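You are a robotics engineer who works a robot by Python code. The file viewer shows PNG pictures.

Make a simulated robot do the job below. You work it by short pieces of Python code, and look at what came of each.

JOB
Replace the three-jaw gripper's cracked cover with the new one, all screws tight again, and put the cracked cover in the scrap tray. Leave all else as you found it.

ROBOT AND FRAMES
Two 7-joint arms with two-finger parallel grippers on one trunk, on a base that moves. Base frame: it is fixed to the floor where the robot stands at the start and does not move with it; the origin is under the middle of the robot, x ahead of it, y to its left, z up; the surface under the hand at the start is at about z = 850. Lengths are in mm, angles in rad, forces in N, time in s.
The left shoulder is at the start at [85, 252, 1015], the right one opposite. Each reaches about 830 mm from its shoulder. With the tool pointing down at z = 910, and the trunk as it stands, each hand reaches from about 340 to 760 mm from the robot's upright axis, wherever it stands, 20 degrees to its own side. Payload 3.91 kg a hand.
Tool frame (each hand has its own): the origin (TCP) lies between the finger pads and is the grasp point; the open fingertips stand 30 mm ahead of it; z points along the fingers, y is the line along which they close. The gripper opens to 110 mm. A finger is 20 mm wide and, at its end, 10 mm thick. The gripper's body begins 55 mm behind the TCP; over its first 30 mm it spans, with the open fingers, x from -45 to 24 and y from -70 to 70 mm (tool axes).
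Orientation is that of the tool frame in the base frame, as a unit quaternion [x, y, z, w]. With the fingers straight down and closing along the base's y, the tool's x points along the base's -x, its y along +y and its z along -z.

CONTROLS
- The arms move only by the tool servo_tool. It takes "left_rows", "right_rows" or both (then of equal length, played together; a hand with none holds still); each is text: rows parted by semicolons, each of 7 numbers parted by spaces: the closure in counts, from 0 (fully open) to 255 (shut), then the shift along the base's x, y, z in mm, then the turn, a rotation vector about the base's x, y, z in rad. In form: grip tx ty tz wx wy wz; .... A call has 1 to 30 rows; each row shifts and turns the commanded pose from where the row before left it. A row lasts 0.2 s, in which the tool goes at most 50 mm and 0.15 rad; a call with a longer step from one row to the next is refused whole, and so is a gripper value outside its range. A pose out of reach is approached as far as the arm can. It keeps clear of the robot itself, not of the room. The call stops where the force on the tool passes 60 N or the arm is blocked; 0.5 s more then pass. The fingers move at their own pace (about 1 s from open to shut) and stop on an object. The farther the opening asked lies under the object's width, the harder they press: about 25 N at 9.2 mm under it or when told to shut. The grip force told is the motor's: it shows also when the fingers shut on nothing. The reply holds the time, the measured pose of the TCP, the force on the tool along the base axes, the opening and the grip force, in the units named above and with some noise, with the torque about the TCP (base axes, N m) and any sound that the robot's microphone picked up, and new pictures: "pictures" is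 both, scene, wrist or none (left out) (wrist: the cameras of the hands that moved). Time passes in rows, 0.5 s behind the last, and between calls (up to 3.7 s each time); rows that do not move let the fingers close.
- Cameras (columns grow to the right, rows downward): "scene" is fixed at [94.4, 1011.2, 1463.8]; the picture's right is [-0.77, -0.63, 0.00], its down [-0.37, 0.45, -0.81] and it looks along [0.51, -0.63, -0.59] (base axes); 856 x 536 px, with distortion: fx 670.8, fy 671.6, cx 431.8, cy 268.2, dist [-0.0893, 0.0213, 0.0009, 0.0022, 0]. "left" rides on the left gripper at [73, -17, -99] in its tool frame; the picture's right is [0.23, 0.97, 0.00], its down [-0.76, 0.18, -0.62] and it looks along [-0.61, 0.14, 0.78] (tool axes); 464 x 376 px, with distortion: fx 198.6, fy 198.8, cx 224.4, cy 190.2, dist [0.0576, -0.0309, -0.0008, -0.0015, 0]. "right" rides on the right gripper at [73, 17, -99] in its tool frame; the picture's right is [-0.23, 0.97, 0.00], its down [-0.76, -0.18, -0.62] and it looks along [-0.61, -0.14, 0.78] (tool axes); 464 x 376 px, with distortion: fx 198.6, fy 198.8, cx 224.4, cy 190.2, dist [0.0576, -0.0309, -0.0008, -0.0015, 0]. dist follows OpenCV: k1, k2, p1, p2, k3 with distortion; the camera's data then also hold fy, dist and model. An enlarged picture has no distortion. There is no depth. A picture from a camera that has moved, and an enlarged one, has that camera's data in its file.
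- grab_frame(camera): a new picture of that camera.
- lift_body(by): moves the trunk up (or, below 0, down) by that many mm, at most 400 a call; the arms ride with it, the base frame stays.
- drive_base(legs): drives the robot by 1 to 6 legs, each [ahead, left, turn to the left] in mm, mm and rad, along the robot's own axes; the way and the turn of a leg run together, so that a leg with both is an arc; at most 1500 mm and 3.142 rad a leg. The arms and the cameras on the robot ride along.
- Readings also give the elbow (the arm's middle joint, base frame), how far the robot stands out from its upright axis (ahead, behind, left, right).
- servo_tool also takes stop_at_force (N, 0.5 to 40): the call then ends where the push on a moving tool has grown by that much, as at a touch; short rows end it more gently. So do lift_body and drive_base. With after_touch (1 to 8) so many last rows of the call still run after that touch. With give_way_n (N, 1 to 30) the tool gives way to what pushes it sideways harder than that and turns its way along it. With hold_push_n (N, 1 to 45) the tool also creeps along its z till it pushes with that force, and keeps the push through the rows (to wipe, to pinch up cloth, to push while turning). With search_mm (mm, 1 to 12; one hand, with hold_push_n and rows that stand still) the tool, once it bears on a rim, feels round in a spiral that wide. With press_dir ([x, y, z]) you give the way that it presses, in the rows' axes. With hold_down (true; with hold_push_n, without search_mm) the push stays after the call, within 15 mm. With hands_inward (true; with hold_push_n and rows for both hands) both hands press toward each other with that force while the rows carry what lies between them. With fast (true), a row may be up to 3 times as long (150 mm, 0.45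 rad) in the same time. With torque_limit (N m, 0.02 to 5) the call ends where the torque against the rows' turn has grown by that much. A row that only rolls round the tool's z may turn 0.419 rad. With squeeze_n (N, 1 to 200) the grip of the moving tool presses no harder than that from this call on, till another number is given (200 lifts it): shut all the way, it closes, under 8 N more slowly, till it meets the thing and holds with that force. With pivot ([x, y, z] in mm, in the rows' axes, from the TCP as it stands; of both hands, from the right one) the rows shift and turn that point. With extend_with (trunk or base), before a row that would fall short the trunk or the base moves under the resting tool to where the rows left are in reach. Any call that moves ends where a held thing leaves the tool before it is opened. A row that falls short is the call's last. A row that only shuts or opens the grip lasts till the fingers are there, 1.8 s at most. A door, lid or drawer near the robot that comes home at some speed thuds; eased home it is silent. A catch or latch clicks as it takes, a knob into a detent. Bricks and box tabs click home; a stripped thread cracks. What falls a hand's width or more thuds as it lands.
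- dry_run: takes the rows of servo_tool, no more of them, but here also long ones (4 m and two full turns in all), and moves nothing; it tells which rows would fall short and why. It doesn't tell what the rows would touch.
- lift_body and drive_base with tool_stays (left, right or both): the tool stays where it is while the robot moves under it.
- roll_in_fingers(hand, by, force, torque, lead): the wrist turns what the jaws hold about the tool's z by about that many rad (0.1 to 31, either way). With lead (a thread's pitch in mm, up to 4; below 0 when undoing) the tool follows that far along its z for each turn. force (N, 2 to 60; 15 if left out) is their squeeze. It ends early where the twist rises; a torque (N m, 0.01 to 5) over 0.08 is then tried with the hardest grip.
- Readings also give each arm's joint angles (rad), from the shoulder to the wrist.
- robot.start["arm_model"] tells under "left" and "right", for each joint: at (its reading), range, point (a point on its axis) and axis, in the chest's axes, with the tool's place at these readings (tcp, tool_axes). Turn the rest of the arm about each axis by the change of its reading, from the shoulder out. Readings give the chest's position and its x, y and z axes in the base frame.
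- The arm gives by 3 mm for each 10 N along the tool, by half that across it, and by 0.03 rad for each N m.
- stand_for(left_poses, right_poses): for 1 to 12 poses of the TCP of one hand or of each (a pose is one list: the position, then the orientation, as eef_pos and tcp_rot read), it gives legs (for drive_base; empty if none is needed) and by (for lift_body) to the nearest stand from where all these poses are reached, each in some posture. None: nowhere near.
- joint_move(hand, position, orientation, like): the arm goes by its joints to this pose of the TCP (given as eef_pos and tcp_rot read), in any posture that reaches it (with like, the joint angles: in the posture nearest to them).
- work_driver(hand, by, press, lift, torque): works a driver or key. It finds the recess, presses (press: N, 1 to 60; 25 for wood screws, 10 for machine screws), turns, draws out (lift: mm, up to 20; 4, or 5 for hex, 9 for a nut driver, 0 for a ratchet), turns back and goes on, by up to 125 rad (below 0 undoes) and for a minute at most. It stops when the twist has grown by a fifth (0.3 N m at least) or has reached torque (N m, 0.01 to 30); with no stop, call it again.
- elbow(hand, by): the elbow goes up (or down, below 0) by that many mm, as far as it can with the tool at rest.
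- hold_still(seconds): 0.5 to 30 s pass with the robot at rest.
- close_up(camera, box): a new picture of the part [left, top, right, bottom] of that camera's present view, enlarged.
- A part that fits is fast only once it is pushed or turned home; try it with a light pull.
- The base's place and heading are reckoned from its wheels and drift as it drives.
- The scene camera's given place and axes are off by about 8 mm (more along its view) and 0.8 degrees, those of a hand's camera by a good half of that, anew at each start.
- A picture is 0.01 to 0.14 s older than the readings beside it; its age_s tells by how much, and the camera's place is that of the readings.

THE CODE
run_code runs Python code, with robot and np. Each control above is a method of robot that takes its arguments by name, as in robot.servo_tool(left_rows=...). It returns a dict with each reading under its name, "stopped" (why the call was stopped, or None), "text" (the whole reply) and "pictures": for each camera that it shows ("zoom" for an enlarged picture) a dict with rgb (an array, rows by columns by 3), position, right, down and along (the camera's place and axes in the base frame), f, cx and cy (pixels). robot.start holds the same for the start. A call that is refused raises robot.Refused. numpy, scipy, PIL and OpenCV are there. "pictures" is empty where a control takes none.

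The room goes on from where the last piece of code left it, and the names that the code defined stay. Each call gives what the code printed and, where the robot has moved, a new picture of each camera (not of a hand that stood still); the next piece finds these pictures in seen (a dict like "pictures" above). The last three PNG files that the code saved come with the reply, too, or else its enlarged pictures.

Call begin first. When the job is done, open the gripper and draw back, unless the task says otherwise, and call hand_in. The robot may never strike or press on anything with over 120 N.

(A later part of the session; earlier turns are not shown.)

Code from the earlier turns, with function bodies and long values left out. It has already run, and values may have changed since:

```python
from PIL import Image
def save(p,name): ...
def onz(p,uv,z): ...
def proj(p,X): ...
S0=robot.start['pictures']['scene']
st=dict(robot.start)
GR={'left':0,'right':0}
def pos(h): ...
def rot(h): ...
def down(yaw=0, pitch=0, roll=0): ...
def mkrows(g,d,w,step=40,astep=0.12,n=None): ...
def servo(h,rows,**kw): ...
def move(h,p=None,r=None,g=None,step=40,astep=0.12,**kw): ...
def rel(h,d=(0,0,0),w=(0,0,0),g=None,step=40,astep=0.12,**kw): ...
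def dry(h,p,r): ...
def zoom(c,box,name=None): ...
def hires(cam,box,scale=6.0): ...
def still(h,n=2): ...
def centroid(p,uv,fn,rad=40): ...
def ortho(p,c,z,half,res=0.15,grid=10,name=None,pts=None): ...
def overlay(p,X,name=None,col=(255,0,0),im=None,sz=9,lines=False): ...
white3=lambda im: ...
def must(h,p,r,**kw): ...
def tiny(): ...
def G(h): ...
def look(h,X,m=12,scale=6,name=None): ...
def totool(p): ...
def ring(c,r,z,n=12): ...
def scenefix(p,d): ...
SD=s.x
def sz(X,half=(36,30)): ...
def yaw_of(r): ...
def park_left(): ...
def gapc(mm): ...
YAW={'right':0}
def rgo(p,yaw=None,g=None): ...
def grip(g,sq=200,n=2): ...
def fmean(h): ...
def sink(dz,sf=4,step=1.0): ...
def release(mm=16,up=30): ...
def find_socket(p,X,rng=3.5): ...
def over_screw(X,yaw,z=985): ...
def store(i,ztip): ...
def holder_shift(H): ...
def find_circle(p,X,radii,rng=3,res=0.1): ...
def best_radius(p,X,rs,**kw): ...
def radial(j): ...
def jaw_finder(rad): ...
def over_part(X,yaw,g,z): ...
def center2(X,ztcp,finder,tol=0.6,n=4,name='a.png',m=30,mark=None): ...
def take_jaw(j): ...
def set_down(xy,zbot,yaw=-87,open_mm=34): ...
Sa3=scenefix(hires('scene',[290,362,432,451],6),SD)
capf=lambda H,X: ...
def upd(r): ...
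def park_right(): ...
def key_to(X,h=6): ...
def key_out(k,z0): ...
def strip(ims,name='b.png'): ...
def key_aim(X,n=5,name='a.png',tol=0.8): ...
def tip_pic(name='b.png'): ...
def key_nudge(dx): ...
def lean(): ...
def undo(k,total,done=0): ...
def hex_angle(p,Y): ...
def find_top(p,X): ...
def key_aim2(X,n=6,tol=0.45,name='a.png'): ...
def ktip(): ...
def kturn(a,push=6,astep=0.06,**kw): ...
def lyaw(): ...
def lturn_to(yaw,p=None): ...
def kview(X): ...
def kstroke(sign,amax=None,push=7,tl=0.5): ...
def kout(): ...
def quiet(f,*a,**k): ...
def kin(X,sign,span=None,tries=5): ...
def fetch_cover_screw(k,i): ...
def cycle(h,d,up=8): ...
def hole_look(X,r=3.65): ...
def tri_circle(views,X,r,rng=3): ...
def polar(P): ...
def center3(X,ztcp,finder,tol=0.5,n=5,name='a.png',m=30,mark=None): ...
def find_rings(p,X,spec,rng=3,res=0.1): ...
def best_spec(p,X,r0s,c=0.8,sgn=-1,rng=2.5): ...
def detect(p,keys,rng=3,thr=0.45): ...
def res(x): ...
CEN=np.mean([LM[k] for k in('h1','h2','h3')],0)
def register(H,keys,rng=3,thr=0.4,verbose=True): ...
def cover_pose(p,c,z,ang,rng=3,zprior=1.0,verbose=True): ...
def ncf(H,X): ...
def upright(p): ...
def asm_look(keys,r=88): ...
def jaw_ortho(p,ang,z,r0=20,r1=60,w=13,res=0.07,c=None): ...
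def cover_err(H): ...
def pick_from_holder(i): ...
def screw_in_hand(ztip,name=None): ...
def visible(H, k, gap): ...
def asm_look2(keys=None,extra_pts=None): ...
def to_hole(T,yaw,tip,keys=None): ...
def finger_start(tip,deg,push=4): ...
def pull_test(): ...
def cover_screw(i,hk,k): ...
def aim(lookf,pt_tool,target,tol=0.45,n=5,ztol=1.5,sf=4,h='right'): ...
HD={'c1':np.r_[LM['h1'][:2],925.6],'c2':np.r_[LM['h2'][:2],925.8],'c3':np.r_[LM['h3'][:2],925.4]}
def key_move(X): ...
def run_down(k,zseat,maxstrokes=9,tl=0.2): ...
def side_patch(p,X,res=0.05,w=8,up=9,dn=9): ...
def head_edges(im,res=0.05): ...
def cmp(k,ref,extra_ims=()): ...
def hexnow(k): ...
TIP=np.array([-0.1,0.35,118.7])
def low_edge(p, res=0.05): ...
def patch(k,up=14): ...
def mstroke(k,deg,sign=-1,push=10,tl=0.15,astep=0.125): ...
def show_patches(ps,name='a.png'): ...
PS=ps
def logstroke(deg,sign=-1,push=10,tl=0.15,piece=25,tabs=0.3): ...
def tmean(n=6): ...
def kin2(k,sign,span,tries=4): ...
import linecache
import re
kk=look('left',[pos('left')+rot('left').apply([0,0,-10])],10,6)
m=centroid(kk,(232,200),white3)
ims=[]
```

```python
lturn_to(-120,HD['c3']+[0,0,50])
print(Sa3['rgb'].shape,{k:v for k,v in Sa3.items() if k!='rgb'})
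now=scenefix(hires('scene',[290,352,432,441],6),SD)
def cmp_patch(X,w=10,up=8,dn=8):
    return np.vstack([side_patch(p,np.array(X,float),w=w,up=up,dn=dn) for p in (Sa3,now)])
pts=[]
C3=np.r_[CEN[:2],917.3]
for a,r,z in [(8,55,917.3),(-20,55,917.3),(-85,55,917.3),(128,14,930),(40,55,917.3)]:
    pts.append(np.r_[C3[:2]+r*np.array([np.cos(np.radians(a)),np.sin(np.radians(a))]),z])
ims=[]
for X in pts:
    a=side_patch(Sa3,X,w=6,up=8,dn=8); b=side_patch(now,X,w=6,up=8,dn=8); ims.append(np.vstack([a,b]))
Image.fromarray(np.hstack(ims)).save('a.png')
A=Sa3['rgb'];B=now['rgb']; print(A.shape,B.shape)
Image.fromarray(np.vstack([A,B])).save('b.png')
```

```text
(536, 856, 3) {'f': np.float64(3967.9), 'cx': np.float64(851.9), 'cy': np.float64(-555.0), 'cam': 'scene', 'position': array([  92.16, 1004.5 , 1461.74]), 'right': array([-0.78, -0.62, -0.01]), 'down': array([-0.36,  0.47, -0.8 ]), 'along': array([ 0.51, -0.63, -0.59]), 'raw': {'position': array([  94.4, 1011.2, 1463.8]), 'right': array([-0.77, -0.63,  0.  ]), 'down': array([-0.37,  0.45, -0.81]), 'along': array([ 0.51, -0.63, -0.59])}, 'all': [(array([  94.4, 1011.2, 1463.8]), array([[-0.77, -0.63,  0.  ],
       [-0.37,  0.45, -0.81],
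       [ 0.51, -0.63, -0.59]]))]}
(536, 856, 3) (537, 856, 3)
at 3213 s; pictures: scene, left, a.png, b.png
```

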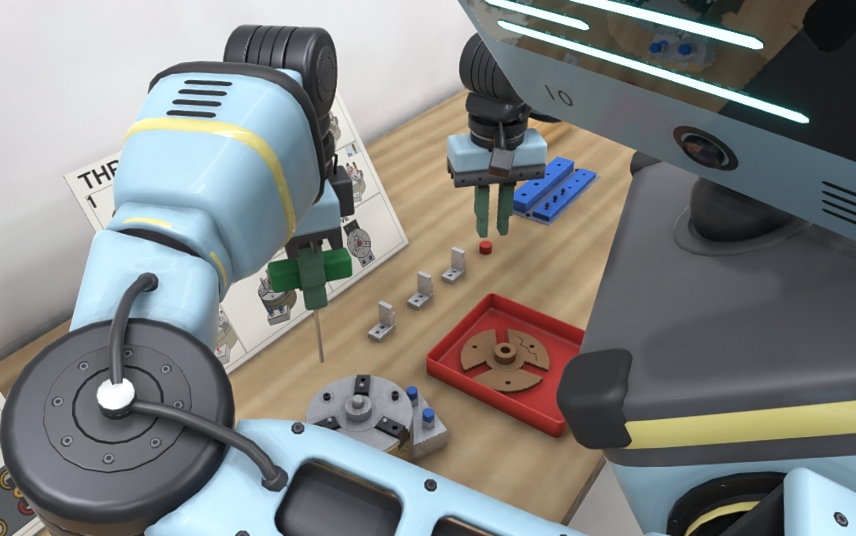

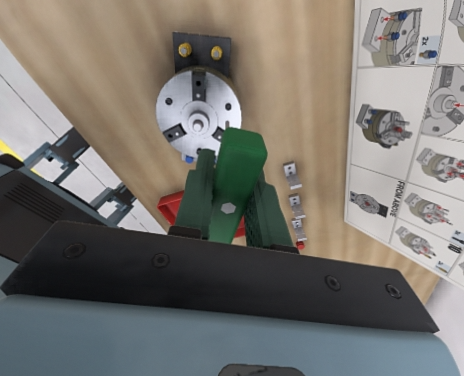

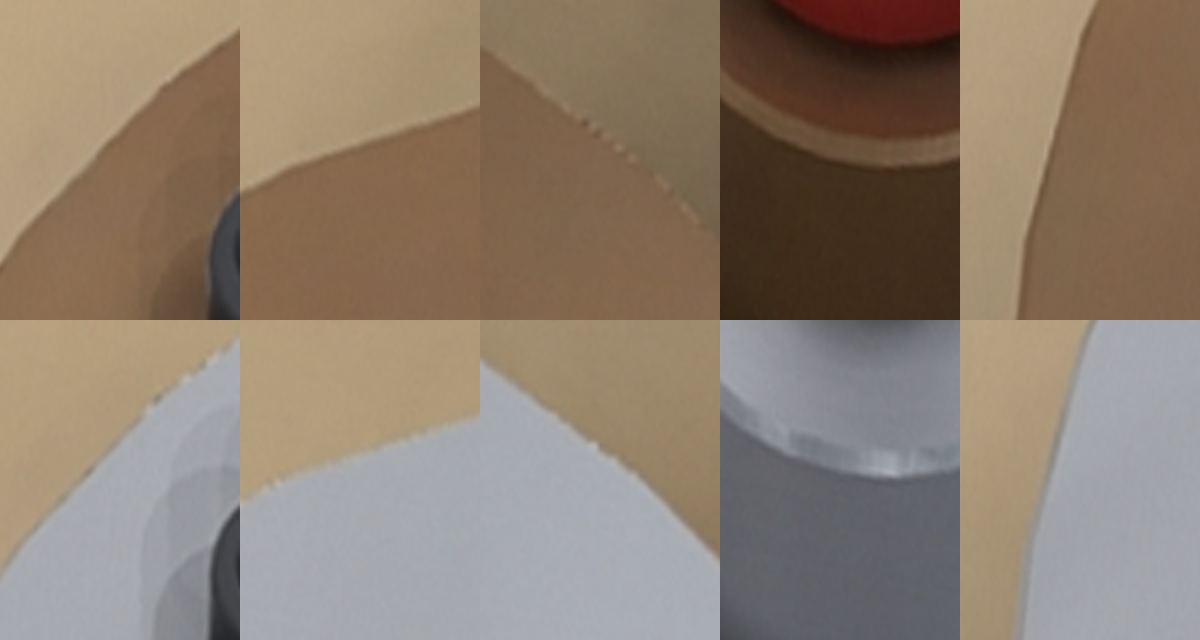

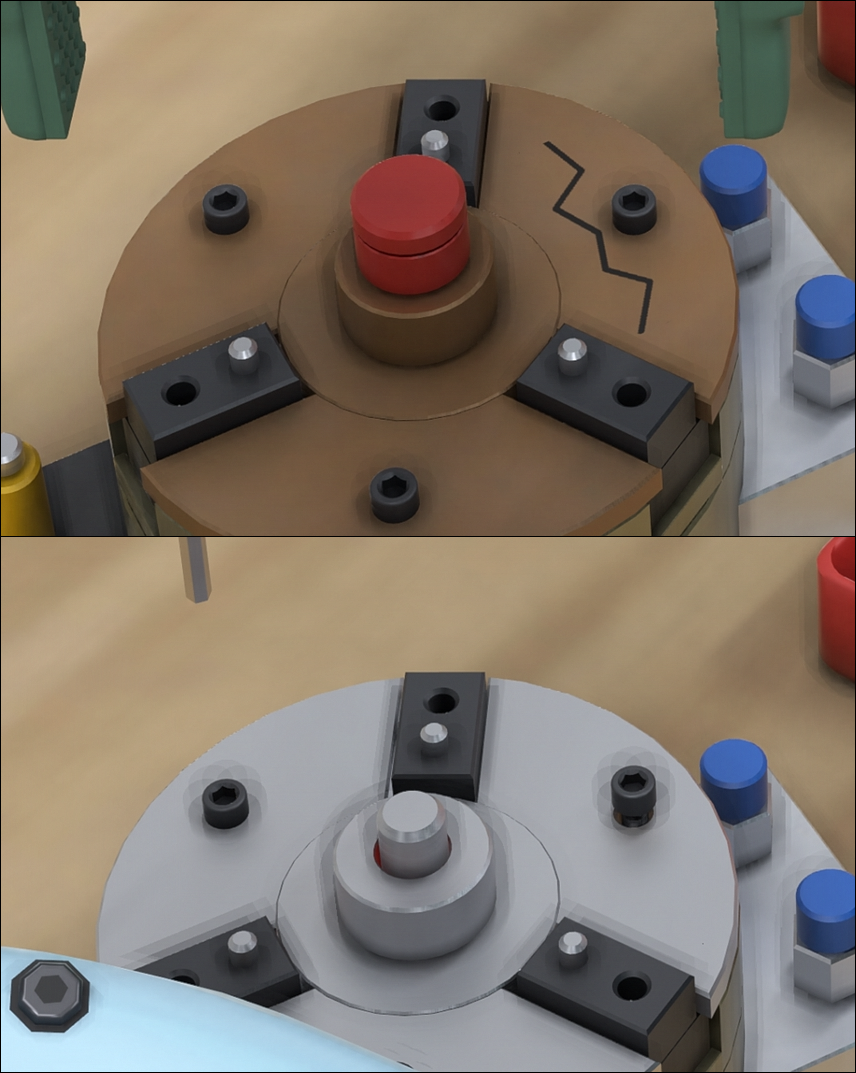

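```python
h0=hexnow('c3')[0]
d=kin2('c3',-1,60); y0=lyaw(); print('depth',d,'hex',h0,'key',y0%60)
servo('left',['255 0 0 0 0 0 0']*6,hold_push_n=20); print('pressed',tmean(3),ktip())
for a in (8,-8,-8,-8,-8,-8):
    o=servo('left',mkrows(255,[0,0,0],[0,0,np.radians(a)],astep=0.05),hold_push_n=20,pivot=rot('left').apply(TIP).tolist(),torque_limit=0.3)
    T=st['left_ft_torque']; print('rel %.1f'%(lyaw()-y0),T,tmean(3),np.round(ktip(),1),st['left_finger_gap'])
    if o['stopped']: break
H=look('left',[HD['c3']],22,6); Image.fromarray(H['rgb'][110:270,150:310]).resize((640,640),Image.BICUBIC).save('a.png')
s=sz(HD['c3']); c=proj(s,HD['c3'])[0].astype(int); Image.fromarray(s['rgb'][c[1]-50:c[1]+50,c[0]-50:c[0]+50]).resize((700,700),Image.BICUBIC).save('b.png')
```

```text
depth 4.213815112511497 hex 22.915176 key 20.992817501185264
pressed (array([0.13, 0.05, 0.01]), array([-0.9,  1.6, 18.4])) [499.6  687.15 917.82]
rel 7.8 [0.21, 0.16, 0.0] (array([0.22, 0.16, 0.  ]), array([-1.4,  2.3, 20.3])) [498.5 686.7 917.9] 21.6
rel -0.0 [0.12, 0.17, 0.04] (array([0.14, 0.09, 0.  ]), array([-1.3,  1.6, 20. ])) [499.2 686.6 918.2] 21.6
rel -7.8 [0.16, 0.12, 0.05] (array([0.14, 0.12, 0.03]), array([-0.7,  1.8, 19. ])) [499.4 687.6 917.7] 21.6
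rel -15.9 [0.07, 0.12, 0.08] (array([0.07, 0.1 , 0.02]), array([-1.3,  0.8, 20.1])) [499.4 686.8 917.8] 21.6
rel -23.9 [0.11, 0.09, 0.05] (array([0.13, 0.09, 0.01]), array([-0.6,  1.3, 17.4])) [499.3 686.6 918.3] 21.6
rel -31.9 [0.06, 0.07, 0.07] (array([ 0.13,  0.05, -0.02]), array([-0.4,  1.6, 18.8])) [499.  686.7 918. ] 21.6
at 3241 s; pictures: scene, left, a.png, b.png
```

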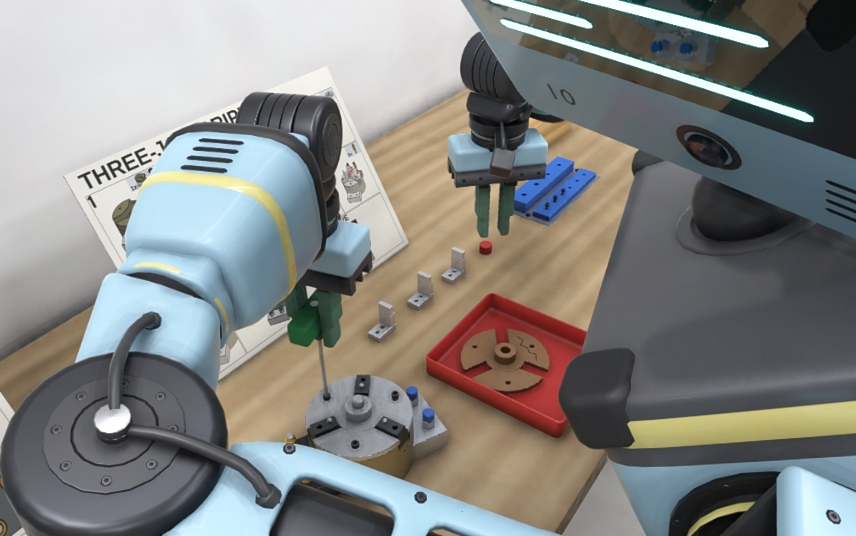

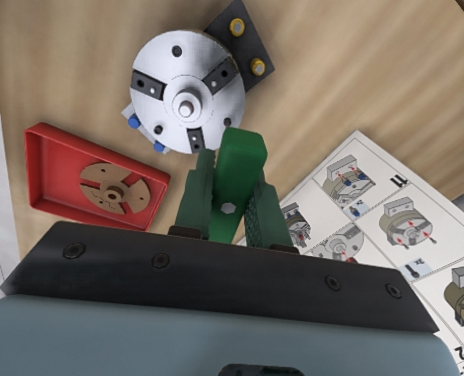

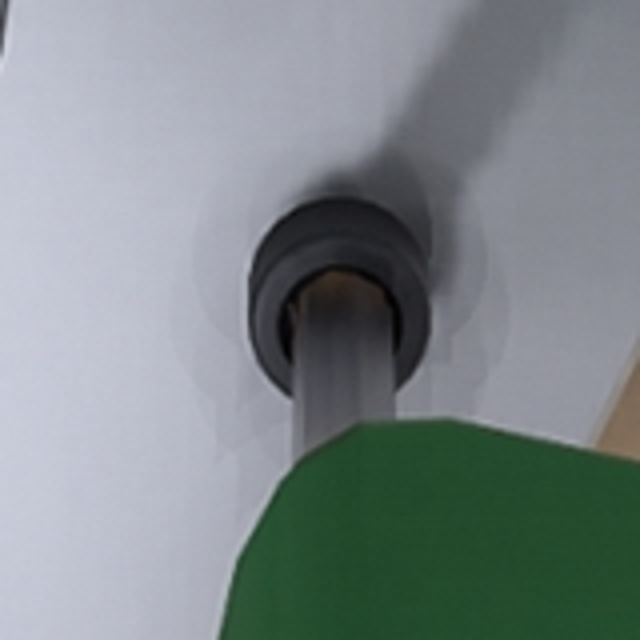

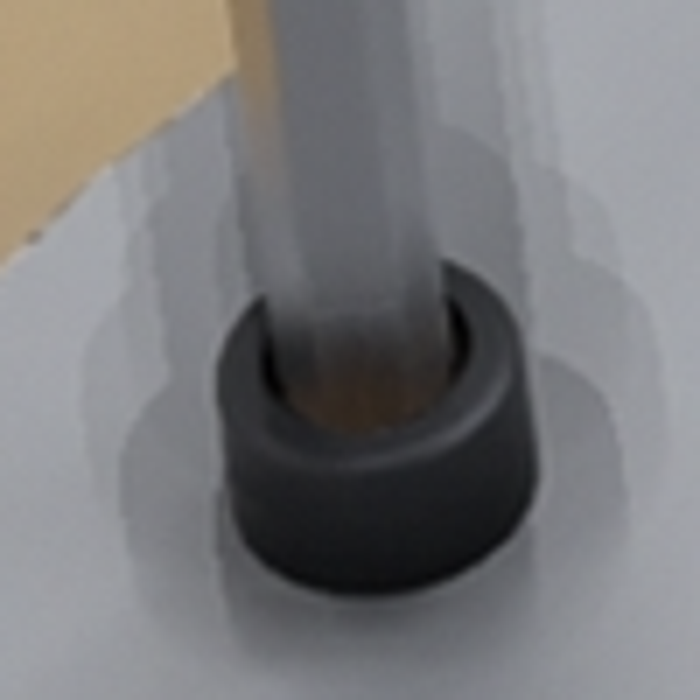

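```python
y1=lyaw(); rel('left',[0,0,14],step=2); print('key',y1%60,'hex',hexnow('c3'))
PS.append(patch('c3')); show_patches([PS[0]]+PS[-3:])
```

```text
key 48.96514939785692 hex (np.float32(9.625679), np.float32(0.43843615))
at 3244 s; pictures: scene, left, a.png
```

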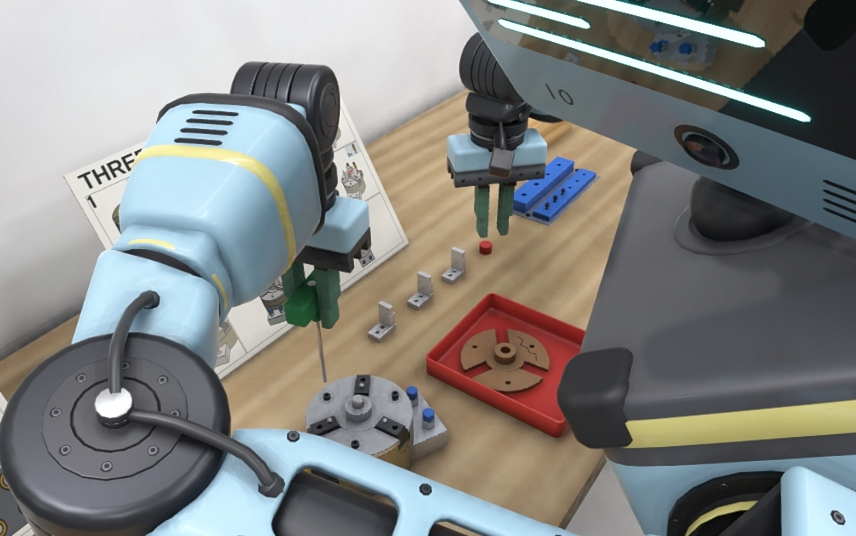

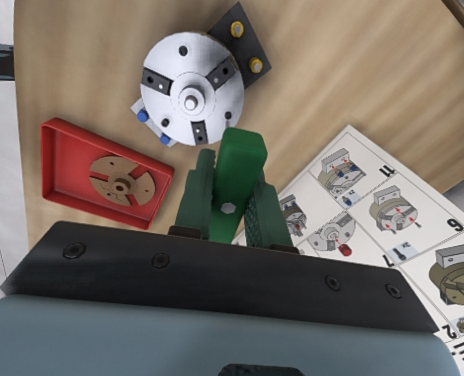

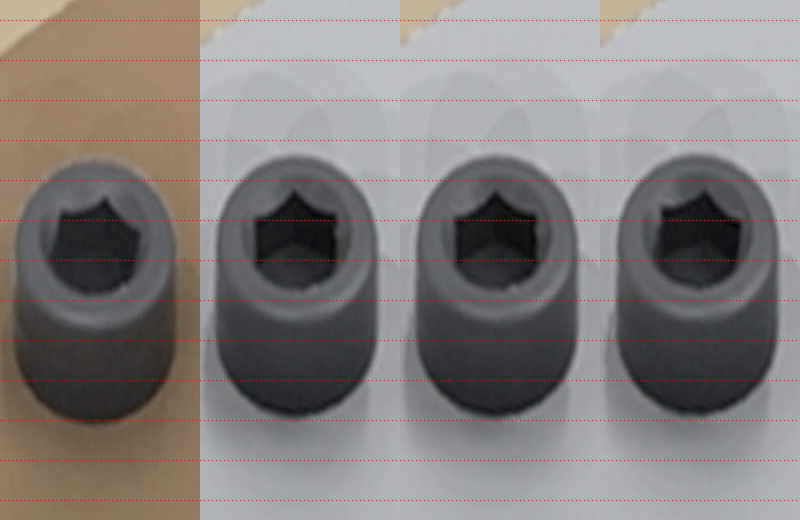

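```python
for deg in (48,80,100):
    h0=hexnow('c3')[0]
    d=kin2('c3',-1,deg); y0=lyaw()
    o=servo('left',mkrows(255,[0,0,0],[0,0,-np.radians(deg)],astep=0.08),hold_push_n=10,pivot=rot('left').apply(TIP).tolist(),torque_limit=0.3)
    y1=lyaw(); T=st['left_ft_torque']; z=ktip()[2]; kout(); h1=hexnow('c3')
    print('depth %.1f hex %.1f -> %.1f (%.2f) | key %.1f -> %.1f | lag %.1f'%(d,h0,h1[0],h1[1],y0%60,y1%60,(h1[0]-y1)%60),'T',T,'z %.1f'%z)
    PS.append(patch('c3'))
    if o['stopped']: break
show_patches([PS[0]]+PS[-4:])
```

```text
depth 4.9 hex 12.1 -> 9.2 (0.64) | key 8.8 -> 21.1 | lag 48.1 T [0.01, -0.02, 0.03] z 917.9
depth 3.6 hex 10.2 -> 3.5 (0.60) | key 5.7 -> 46.4 | lag 17.1 T [-0.06, 0.12, 0.05] z 917.6
depth 4.1 hex 4.3 -> 59.3 (0.51) | key 0.7 -> 20.3 | lag 38.9 T [-0.05, 0.08, -0.01] z 917.2
at 3302 s; pictures: scene, left, a.png
```

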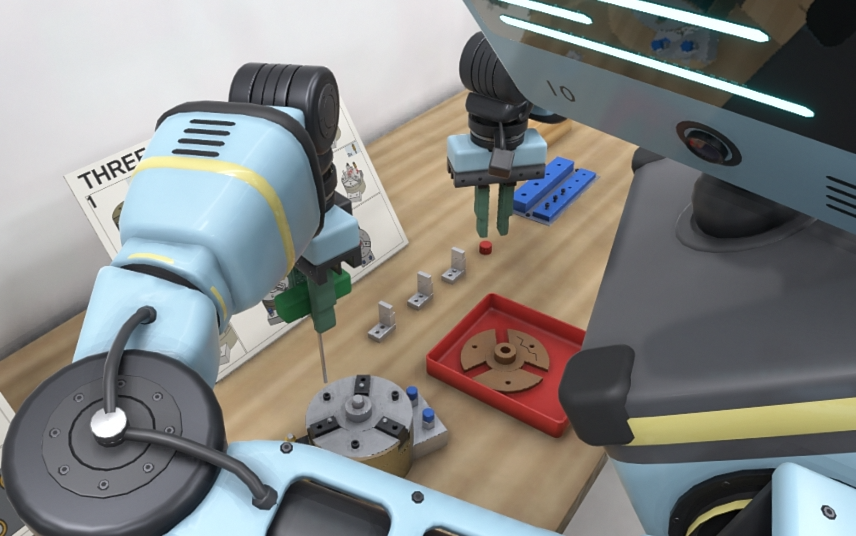

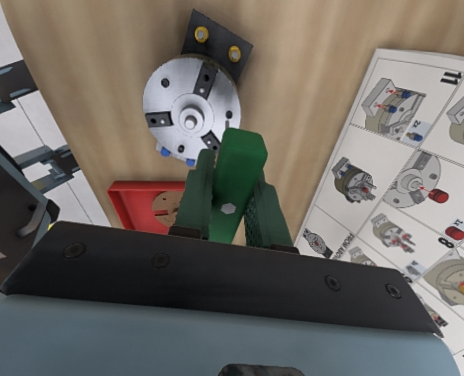

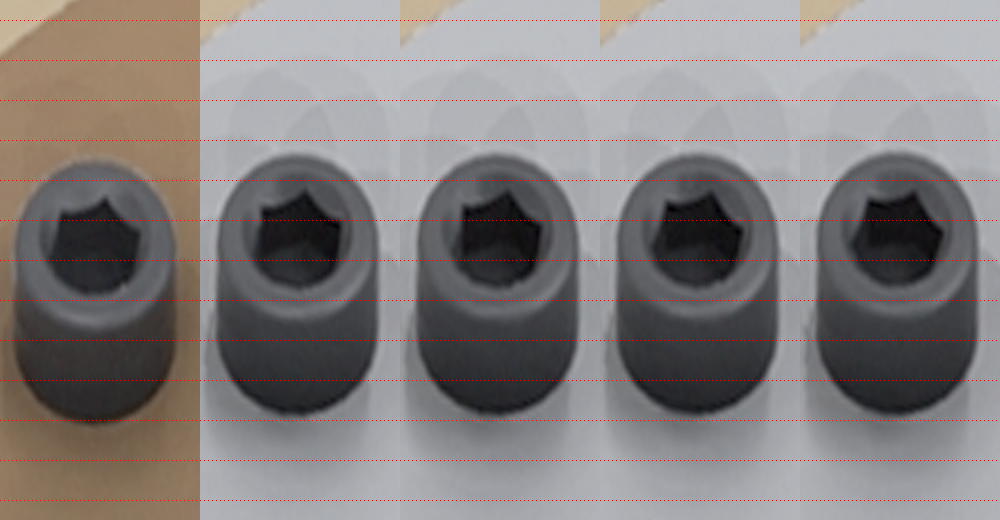

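```python
lturn_to(-50,np.r_[ktip()[:2],985]); park_left()
tiny()
```

```text
at 3307 s; pictures: scene, left, a.png
```

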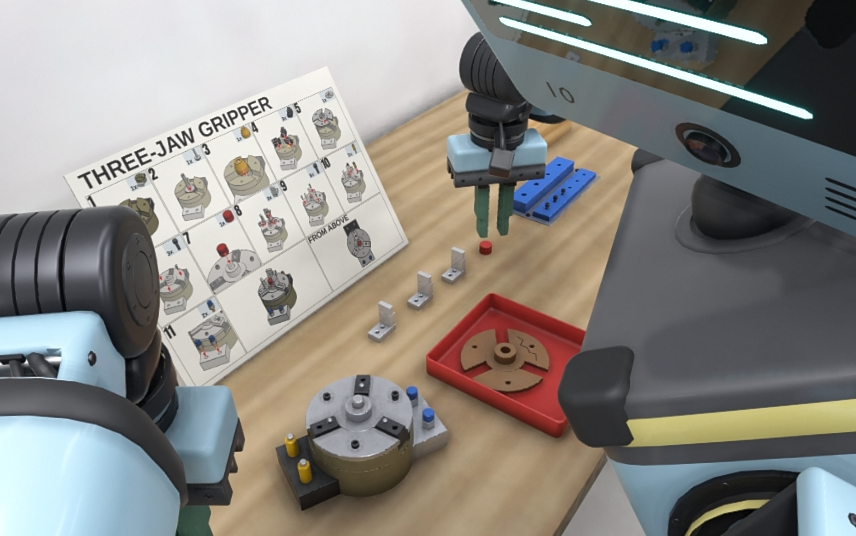

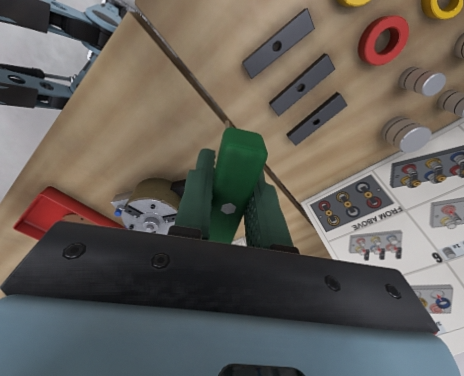

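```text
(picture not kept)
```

```python
B=hires('scene',[140,80,410,350],5); Image.fromarray(B['rgb']).save('b.png')
X=np.r_[HD['c3'][:2],922.1]
rgo([500,450,1015],-87); over_screw(X,-87,975)
H,Y,d=center3(X,951.5,find_socket,tol=0.6,n=5,mark=lambda Y:ring(Y,4.25,Y[2],24),m=22,name='a.png'); print(Y,H['tp'])
```

```text
 off [ -0.46   0.11 -22.29] score 0.96
 off [ 1.51 -0.19  0.42] score 0.79
 off [-0.93 -0.52  0.15] score 0.76
 off [0.63 0.56 0.93] score 0.80
 off [ 0.39  0.42 -1.69] score 0.79
[497.48 687.26 922.1 ] [497.09 686.84 953.19]
at 3323 s; pictures: scene, right, b.png, a.png
```

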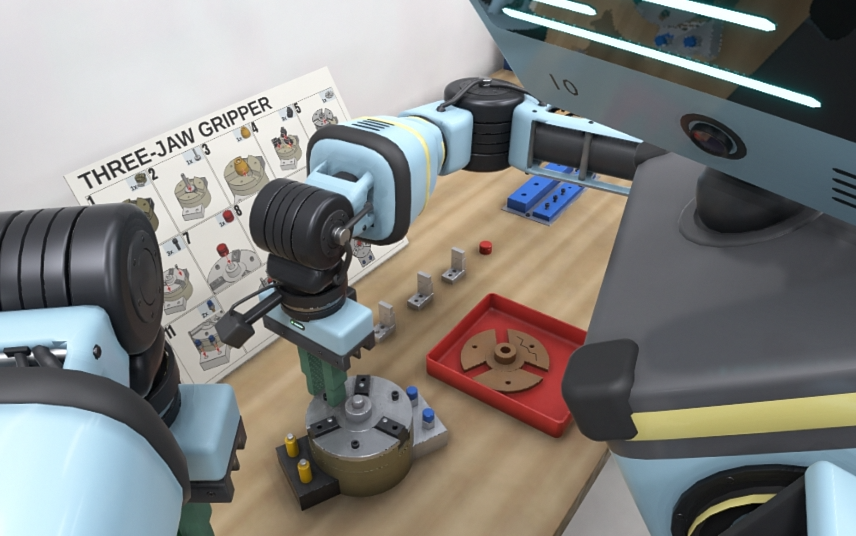

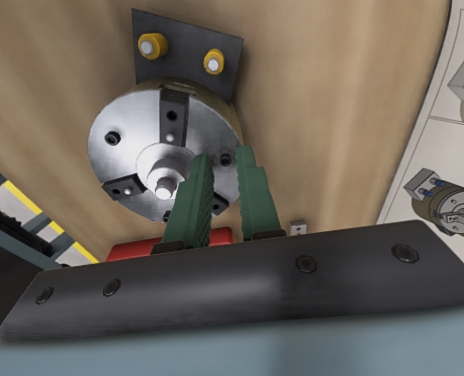

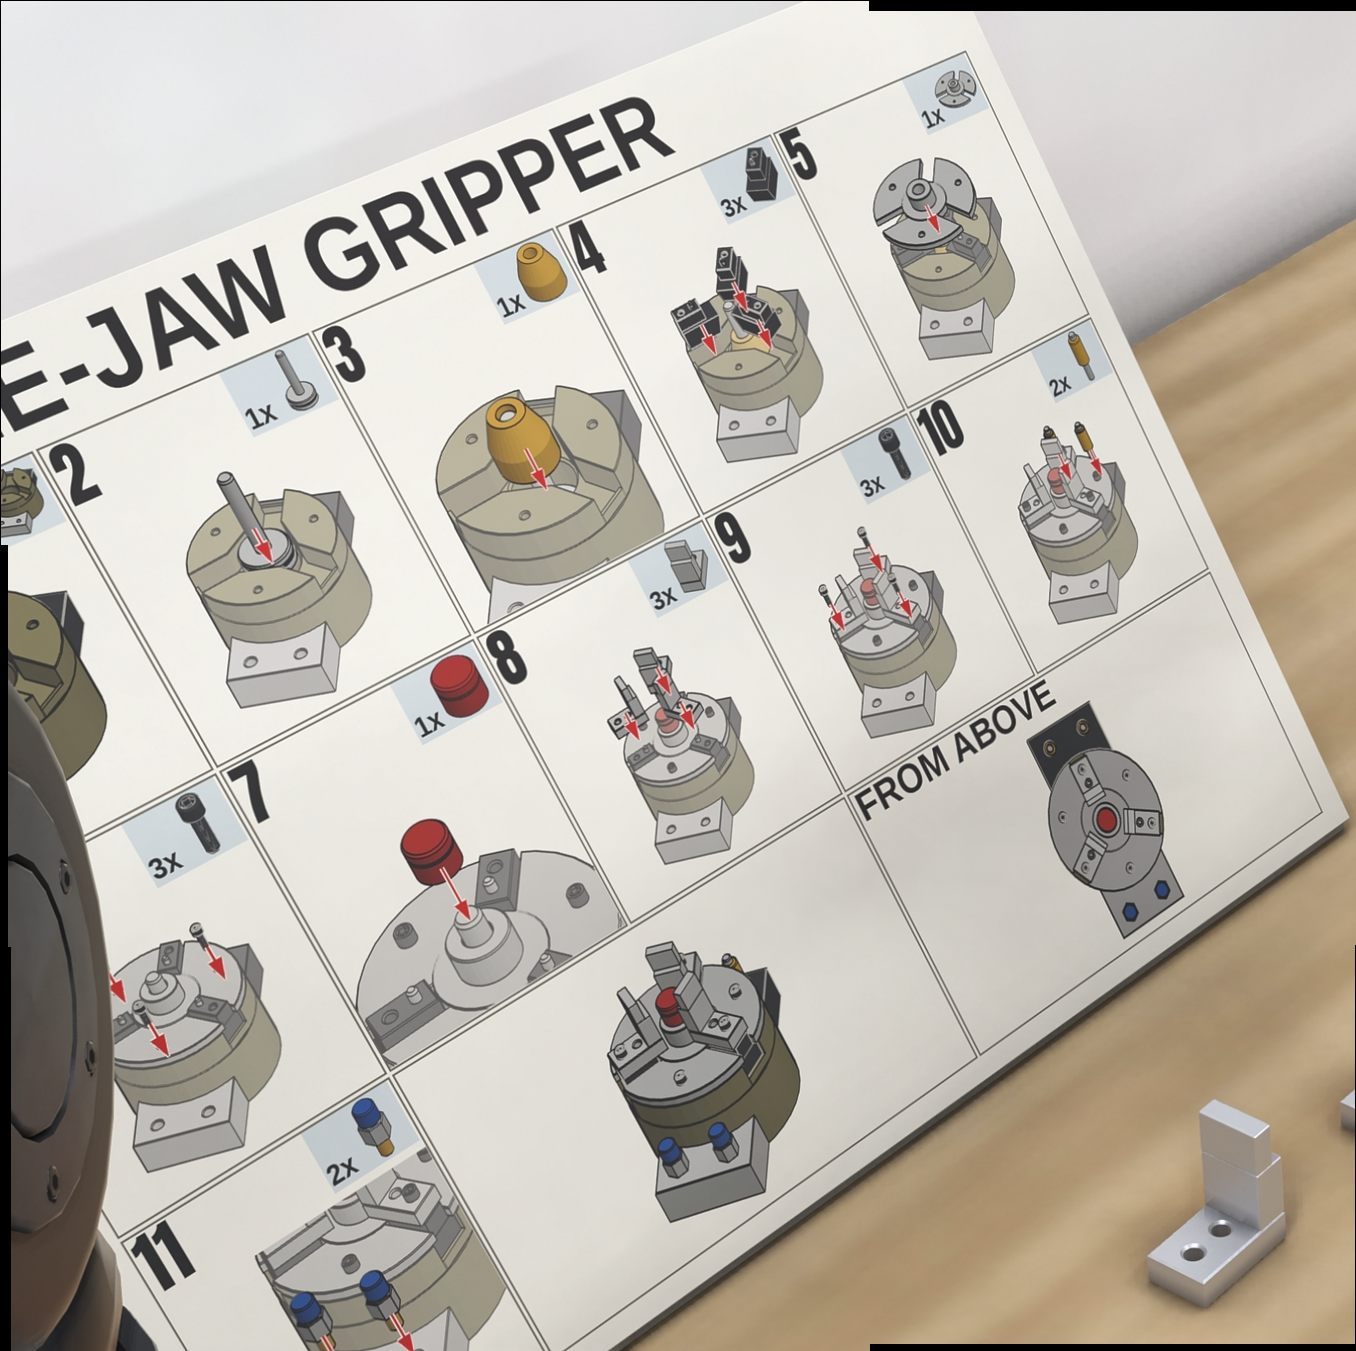

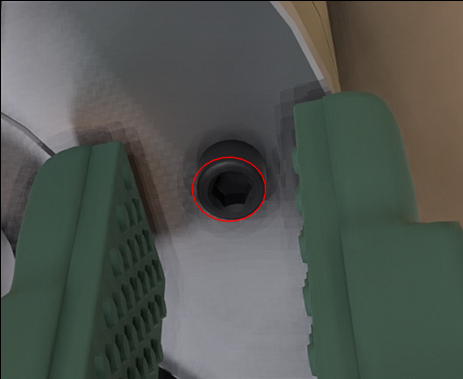

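```python
rel('right',[0.4,0.4,0]); g,o=sink(9,sf=3,step=0.6)
rel('right',[0,0,1.5],step=0.8); print(fmean('right'),G('right')['tp'])
grip(255,25); print('gap',st['right_finger_gap'],fmean('right'),st['right_ft_torque'])
p0=patch('c3')
held=pull_test(); print('held',held,st['right_finger_gap'],G('right')['tp'])
H=look('right',[X],22,6); Image.fromarray(H['rgb']).save('a.png')
```

```text
STOPPED: stopped in row 10 (right hand): the force on the tool changed by as much as was asked; the comm
  sank 3.9 of 9.0 F [-0.5  0.   0.2] tcp [498.85 688.39 949.14]
[1.2 0.  0.2] [498.69 687.27 949.69]
gap 7.1 [ 0.8 -1.1  0.3] [-0.02, -0.01, 0.0]
STOPPED: stopped in row 6 (right hand): the force on the tool changed by as much as was asked; the comma
  pull: rose 0.1 [-0.5  0.4 -0.4]
held True 7.1 [498.24 686.91 949.94]
at 3330 s; pictures: scene, right, a.png
```

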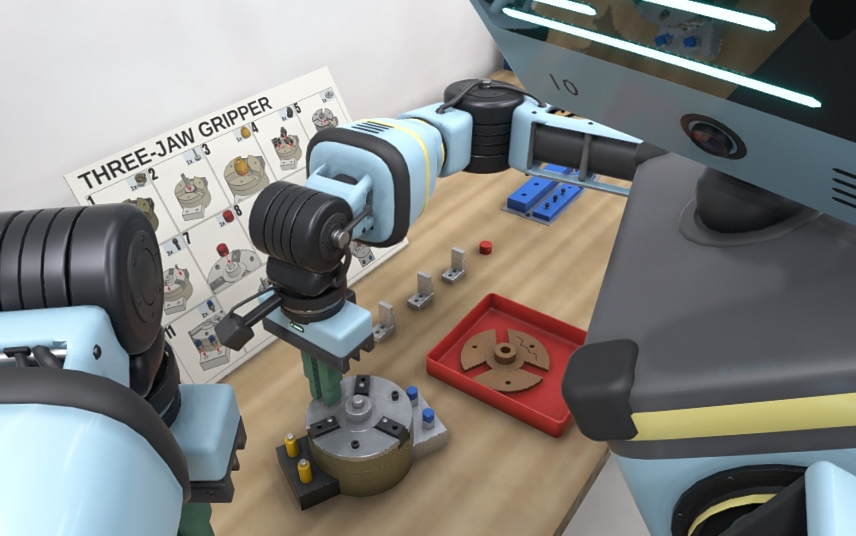

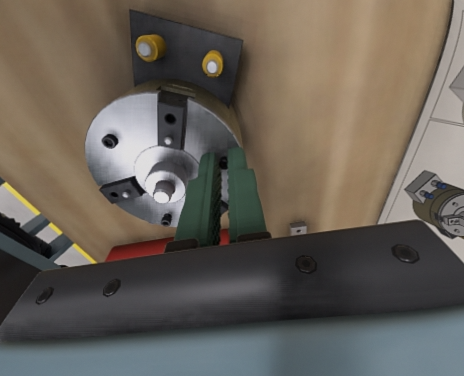

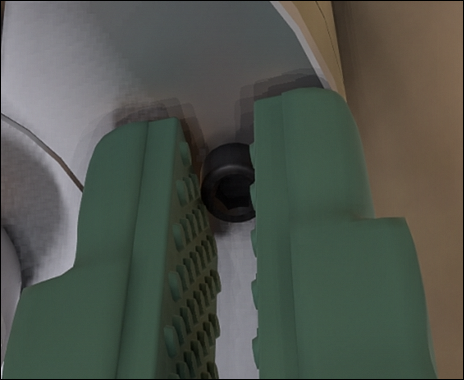

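```python
def rtm(n=3):
    T=[]
    for i in range(n): upd(robot.hold_still(seconds=0.5)); T.append(st['right_ft_torque'][2])
    return np.round(np.mean(T),3)
grip(255,200); print(st['right_finger_gap'],st['right_finger_force'],rtm())
y0=yaw_of(rot('right'))
for i in range(5):
    o=rel('right',[0,0,0],[0,0,-np.radians(10)],astep=0.06,torque_limit=0.3)
    print('%.1f'%(yaw_of(rot('right'))-y0),st['right_ft_torque'],st['right_wrist_force'],rtm(),st['right_finger_gap'])
    if o['stopped']: break
YAW['right']=yaw_of(rot('right'))
GR['right']=gapc(18); still('right',3); rel('right',[0,0,8],step=2); still('right')
H=look('right',[X],22,6); Y,sc=find_socket(H,X); print(Y,hex_angle(H,Y)); Image.fromarray(H['rgb']).save('a.png')
```

```text
7.1 25.2 0.013
-9.6 [-0.03, 0.03, -0.01] [0.4, -1.1, 0.6] -0.027 6.8
-19.7 [0.0, 0.05, -0.01] [-0.8, 0.0, 0.3] -0.03 6.4
-29.9 [0.04, 0.06, 0.0] [-1.0, -0.2, -0.3] 0.007 6.4
-39.3 [-0.01, 0.03, 0.12] [0.6, 0.1, 0.4] 0.03 6.7
-49.5 [-0.03, 0.01, 0.05] [0.8, 0.4, 0.4] 0.013 6.6
[497.58 687.06 922.1 ] (np.float32(59.428497), np.float32(0.47989005))
at 3348 s; pictures: scene, right, a.png
```

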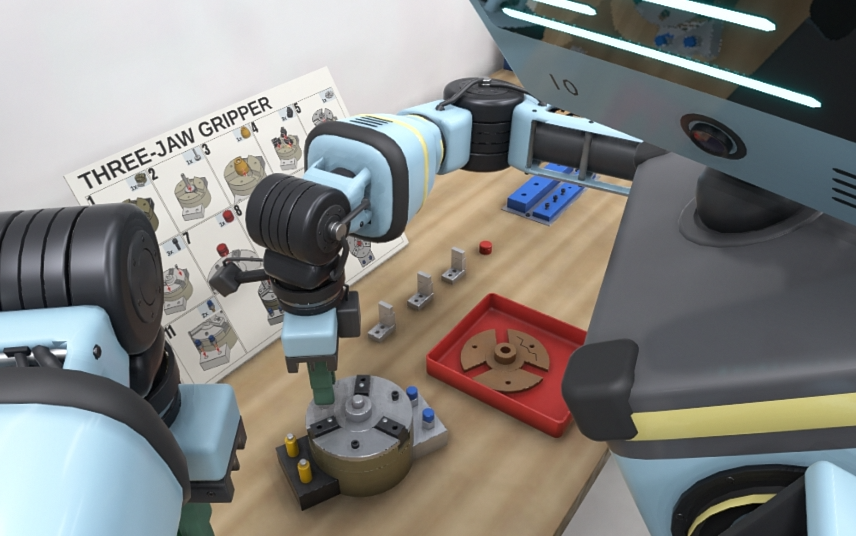

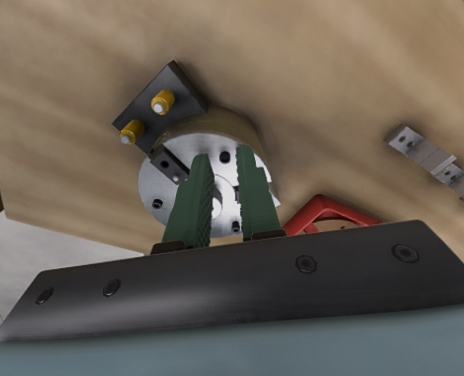

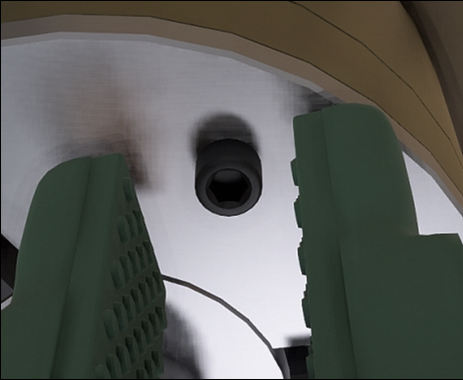

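```python
def hexview():
    H=look('right',[X],14,6); Y,sc=find_socket(H,X); O=ortho(H,Y,Y[2]-0.5,5,0.04,0); im=O['clean']; im=(255*np.clip(im/110.,0,1)**0.8).astype(np.uint8); return im,hex_angle(H,Y)
rel('right',[0,0,0],[0,0,np.radians(50)]); YAW['right']=yaw_of(rot('right')); still('right')
H,Y,d=center3(X,952.5,find_socket,tol=0.5,n=4,name=None,m=22)
g,o=sink(9,sf=3,step=0.6); rel('right',[0,0,1.0],step=0.8); 
ims=[];im,h=hexview(); ims.append(im); print('open',h)
grip(255,200); im,h=hexview(); ims.append(im); print('gripped',h,st['right_finger_gap'])
y0=yaw_of(rot('right'))
for a in (-20,-20):
    o=rel('right',[0,0,0],[0,0,np.radians(a)],astep=0.14,torque_limit=0.3); T=st['right_ft_torque']; im,h=hexview(); ims.append(im); print('%.1f'%(yaw_of(rot('right'))-y0),T,h)
YAW['right']=yaw_of(rot('right'))
GR['right']=gapc(18); still('right',2); im,h=hexview(); ims.append(im); print('released',h)
Image.fromarray(np.hstack(ims)).save('a.png')
```

```text
off [ 0.15  0.22 -5.83] score 0.79
 off [-0.59 -1.3  -1.26] score 0.76
 off [0.41 0.89 0.7 ] score 0.79
 off [-0.26 -0.87  0.27] score 0.75
STOPPED: stopped in row 8 (right hand): the force on the tool changed by as much as was asked; the comma
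  sank 3.1 of 9.0 F [0.5 0.1 0.2] tcp [497.82 686.99 949.14]
open (np.float32(1.9325333), np.float32(0.4530033))
gripped (np.float32(22.313173), np.float32(0.27585065)) 7.3
-19.7 [-0.01, -0.01, -0.01] (np.float32(4.8047047), np.float32(0.4860209))
-39.5 [-0.02, -0.02, 0.11] (np.float32(49.75506), np.float32(0.43747404))
released (np.float32(58.844574), np.float32(0.3995542))
at 3364 s; pictures: scene, right, a.png
```

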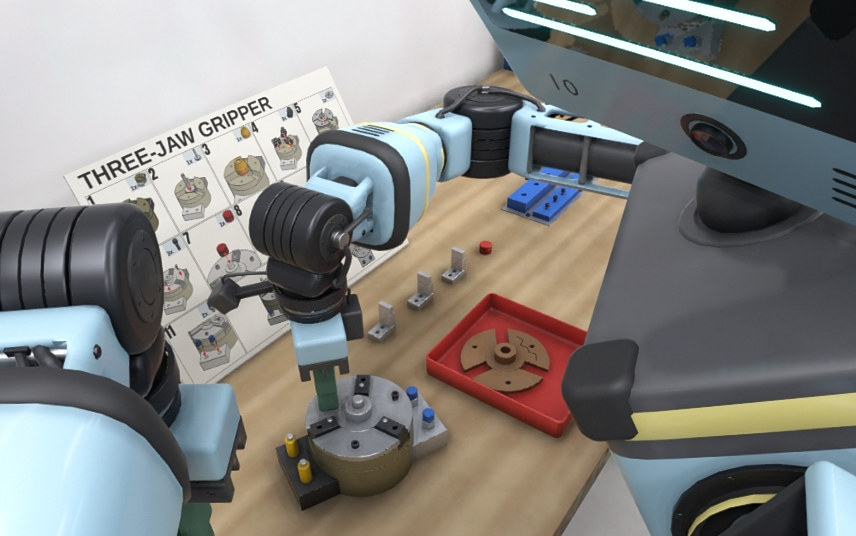

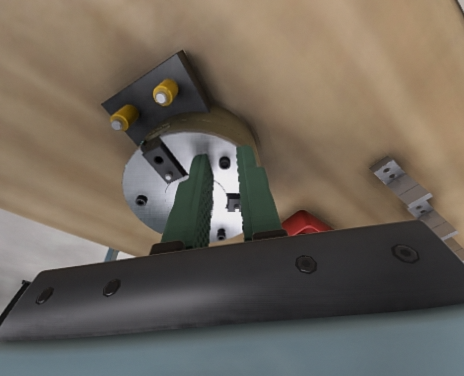

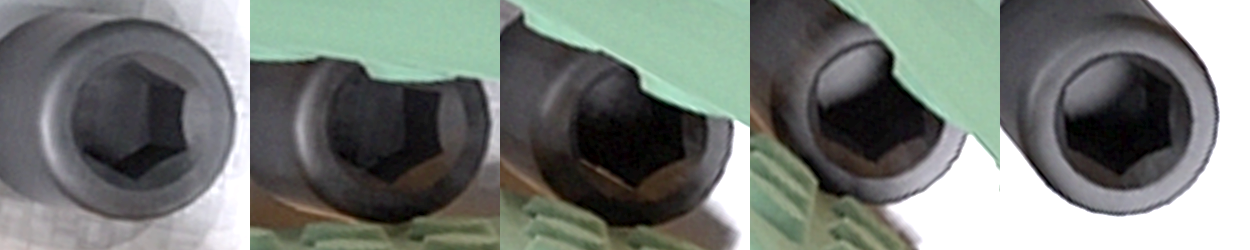

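```python
rel('right',[0,0,12],step=3); rel('right',[0,0,55],step=15)
rgo([500,520,1040],-110,g=gapc(30))
from scipy.spatial.transform import Rotation as Rt
def side(hdeg,pitch):
    h=np.array([np.cos(np.radians(hdeg)),np.sin(np.radians(hdeg)),0]); p=np.radians(pitch)
    z=h*np.sin(p)+np.array([0,0,-1])*np.cos(p); x=h*np.cos(p)+np.array([0,0,1])*np.sin(p); return Rt.from_matrix(np.c_[x,np.cross(z,x),z])
for hd in (60,75,90):
    for pt in (65,90):
        print(hd,pt,dry('right',[500,720,1055],side(hd,pt)))
tiny()
```

```text
60 65 every row is in reach
60 90 right hand would fall short: row 6 (row 6: joint 5 at its end (1 is at the shoulder); short by 22.0 mm and 0.175 rad; another posture of the arm reaches the last pose; with extend_with the robot looks for a place from which the rows are in reach)
75 65 every row is in reach
75 90 every row is in reach
90 65 every row is in reach
90 90 every row is in reach
at 3368 s; pictures: scene, right, a.png
```

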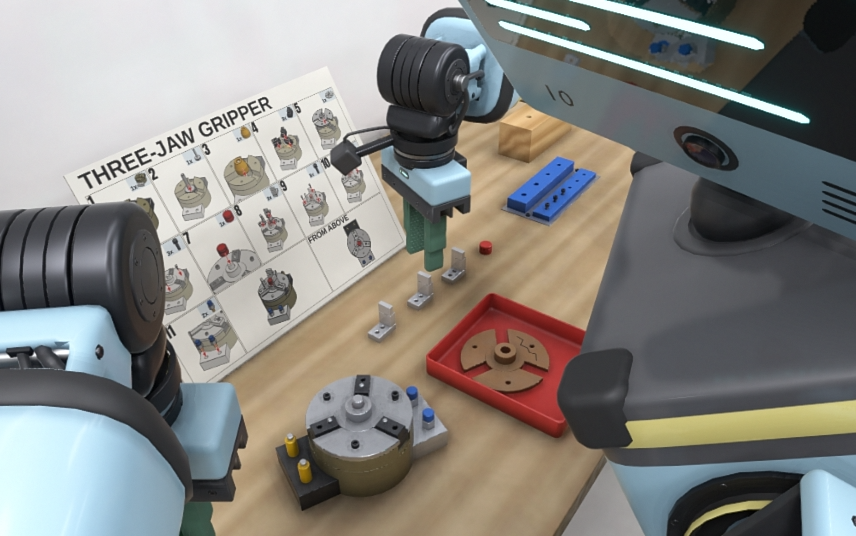

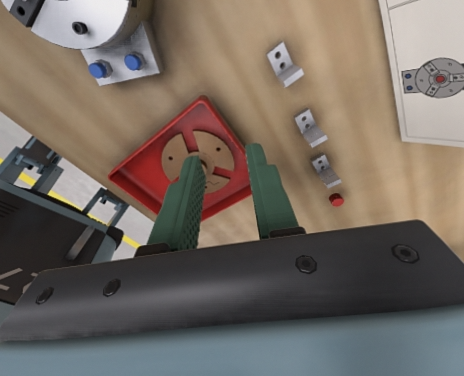

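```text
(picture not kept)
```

```python
RS=side(90,90)
must('right',[500,600,1055],side(90,45)); must('right',[500,640,1050],RS); still('right')
must('left',[440,800,1120],down(-30)); must('left',[500,745,1125],down(-30)); still('left')
gl=G('left'); gr=G('right'); print(gl['tp'],gr['tp'],st['right_elbow'],st['right_joint angles'])
tiny()
```

```text
[ 501.32  744.36 1126.34] [ 499.56  640.   1049.06] [454.3, 149.5, 991.1] [1.459, 0.867, -1.07, 2.213, -1.623, 0.237, -0.257]
at 3376 s; pictures: scene, right, left, a.png
```

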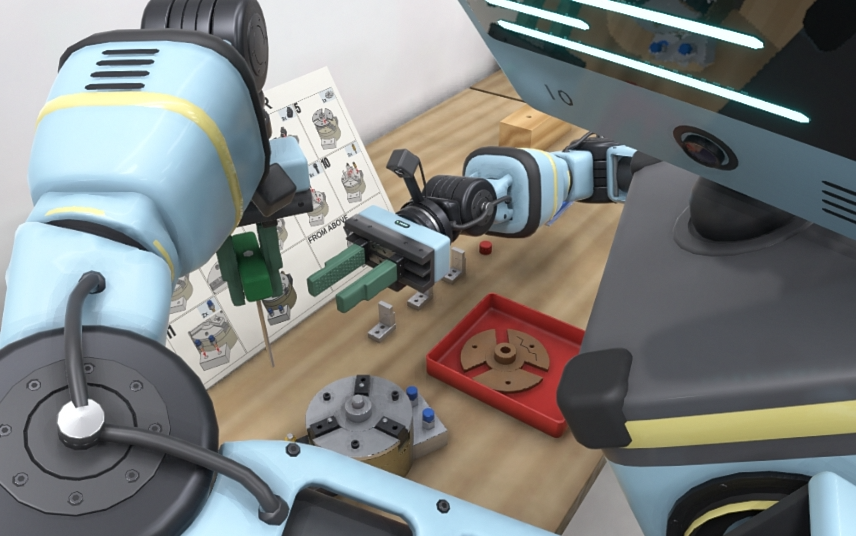

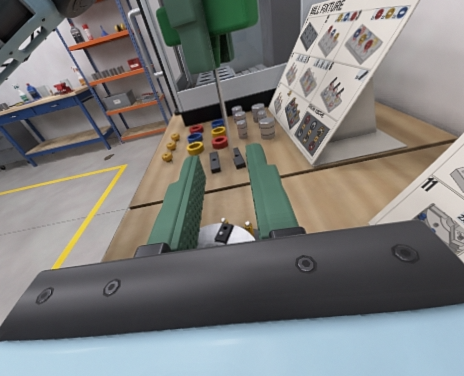

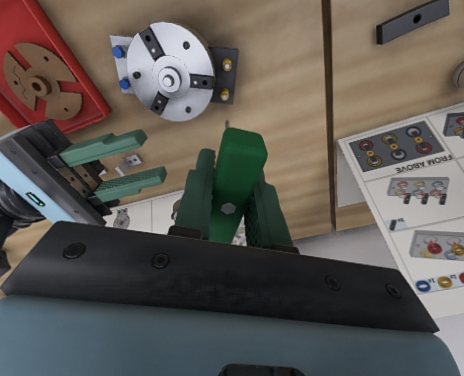

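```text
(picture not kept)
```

```python
must('right',[501,700,1050],RS,step=15); still('right')
gl=G('left'); tipw=gl['tp']+gl['tq'].apply(TIP)
Ht=look('right',[tipw+[0,0,8]],10,6); im0=Ht['rgb'].copy()
o=move('right',[501,736,1050],RS,step=5,stop_at_force=4); still('right')
H=look('right',[pos('right')+[0,10,0]],35,3.5); im=H['rgb'].copy()
overlay(totool(H),[[40,0,8.5],[-40,0,8.5]],im=im,lines=True)
Image.fromarray(im).save('a.png'); Image.fromarray(im0).save('b.png'); print(G('right')['tp'],G('left')['tp'])
```

```text
[ 500.31  736.04 1051.5 ] [ 501.32  744.36 1126.44]
at 3380 s; pictures: scene, right, a.png, b.png
```

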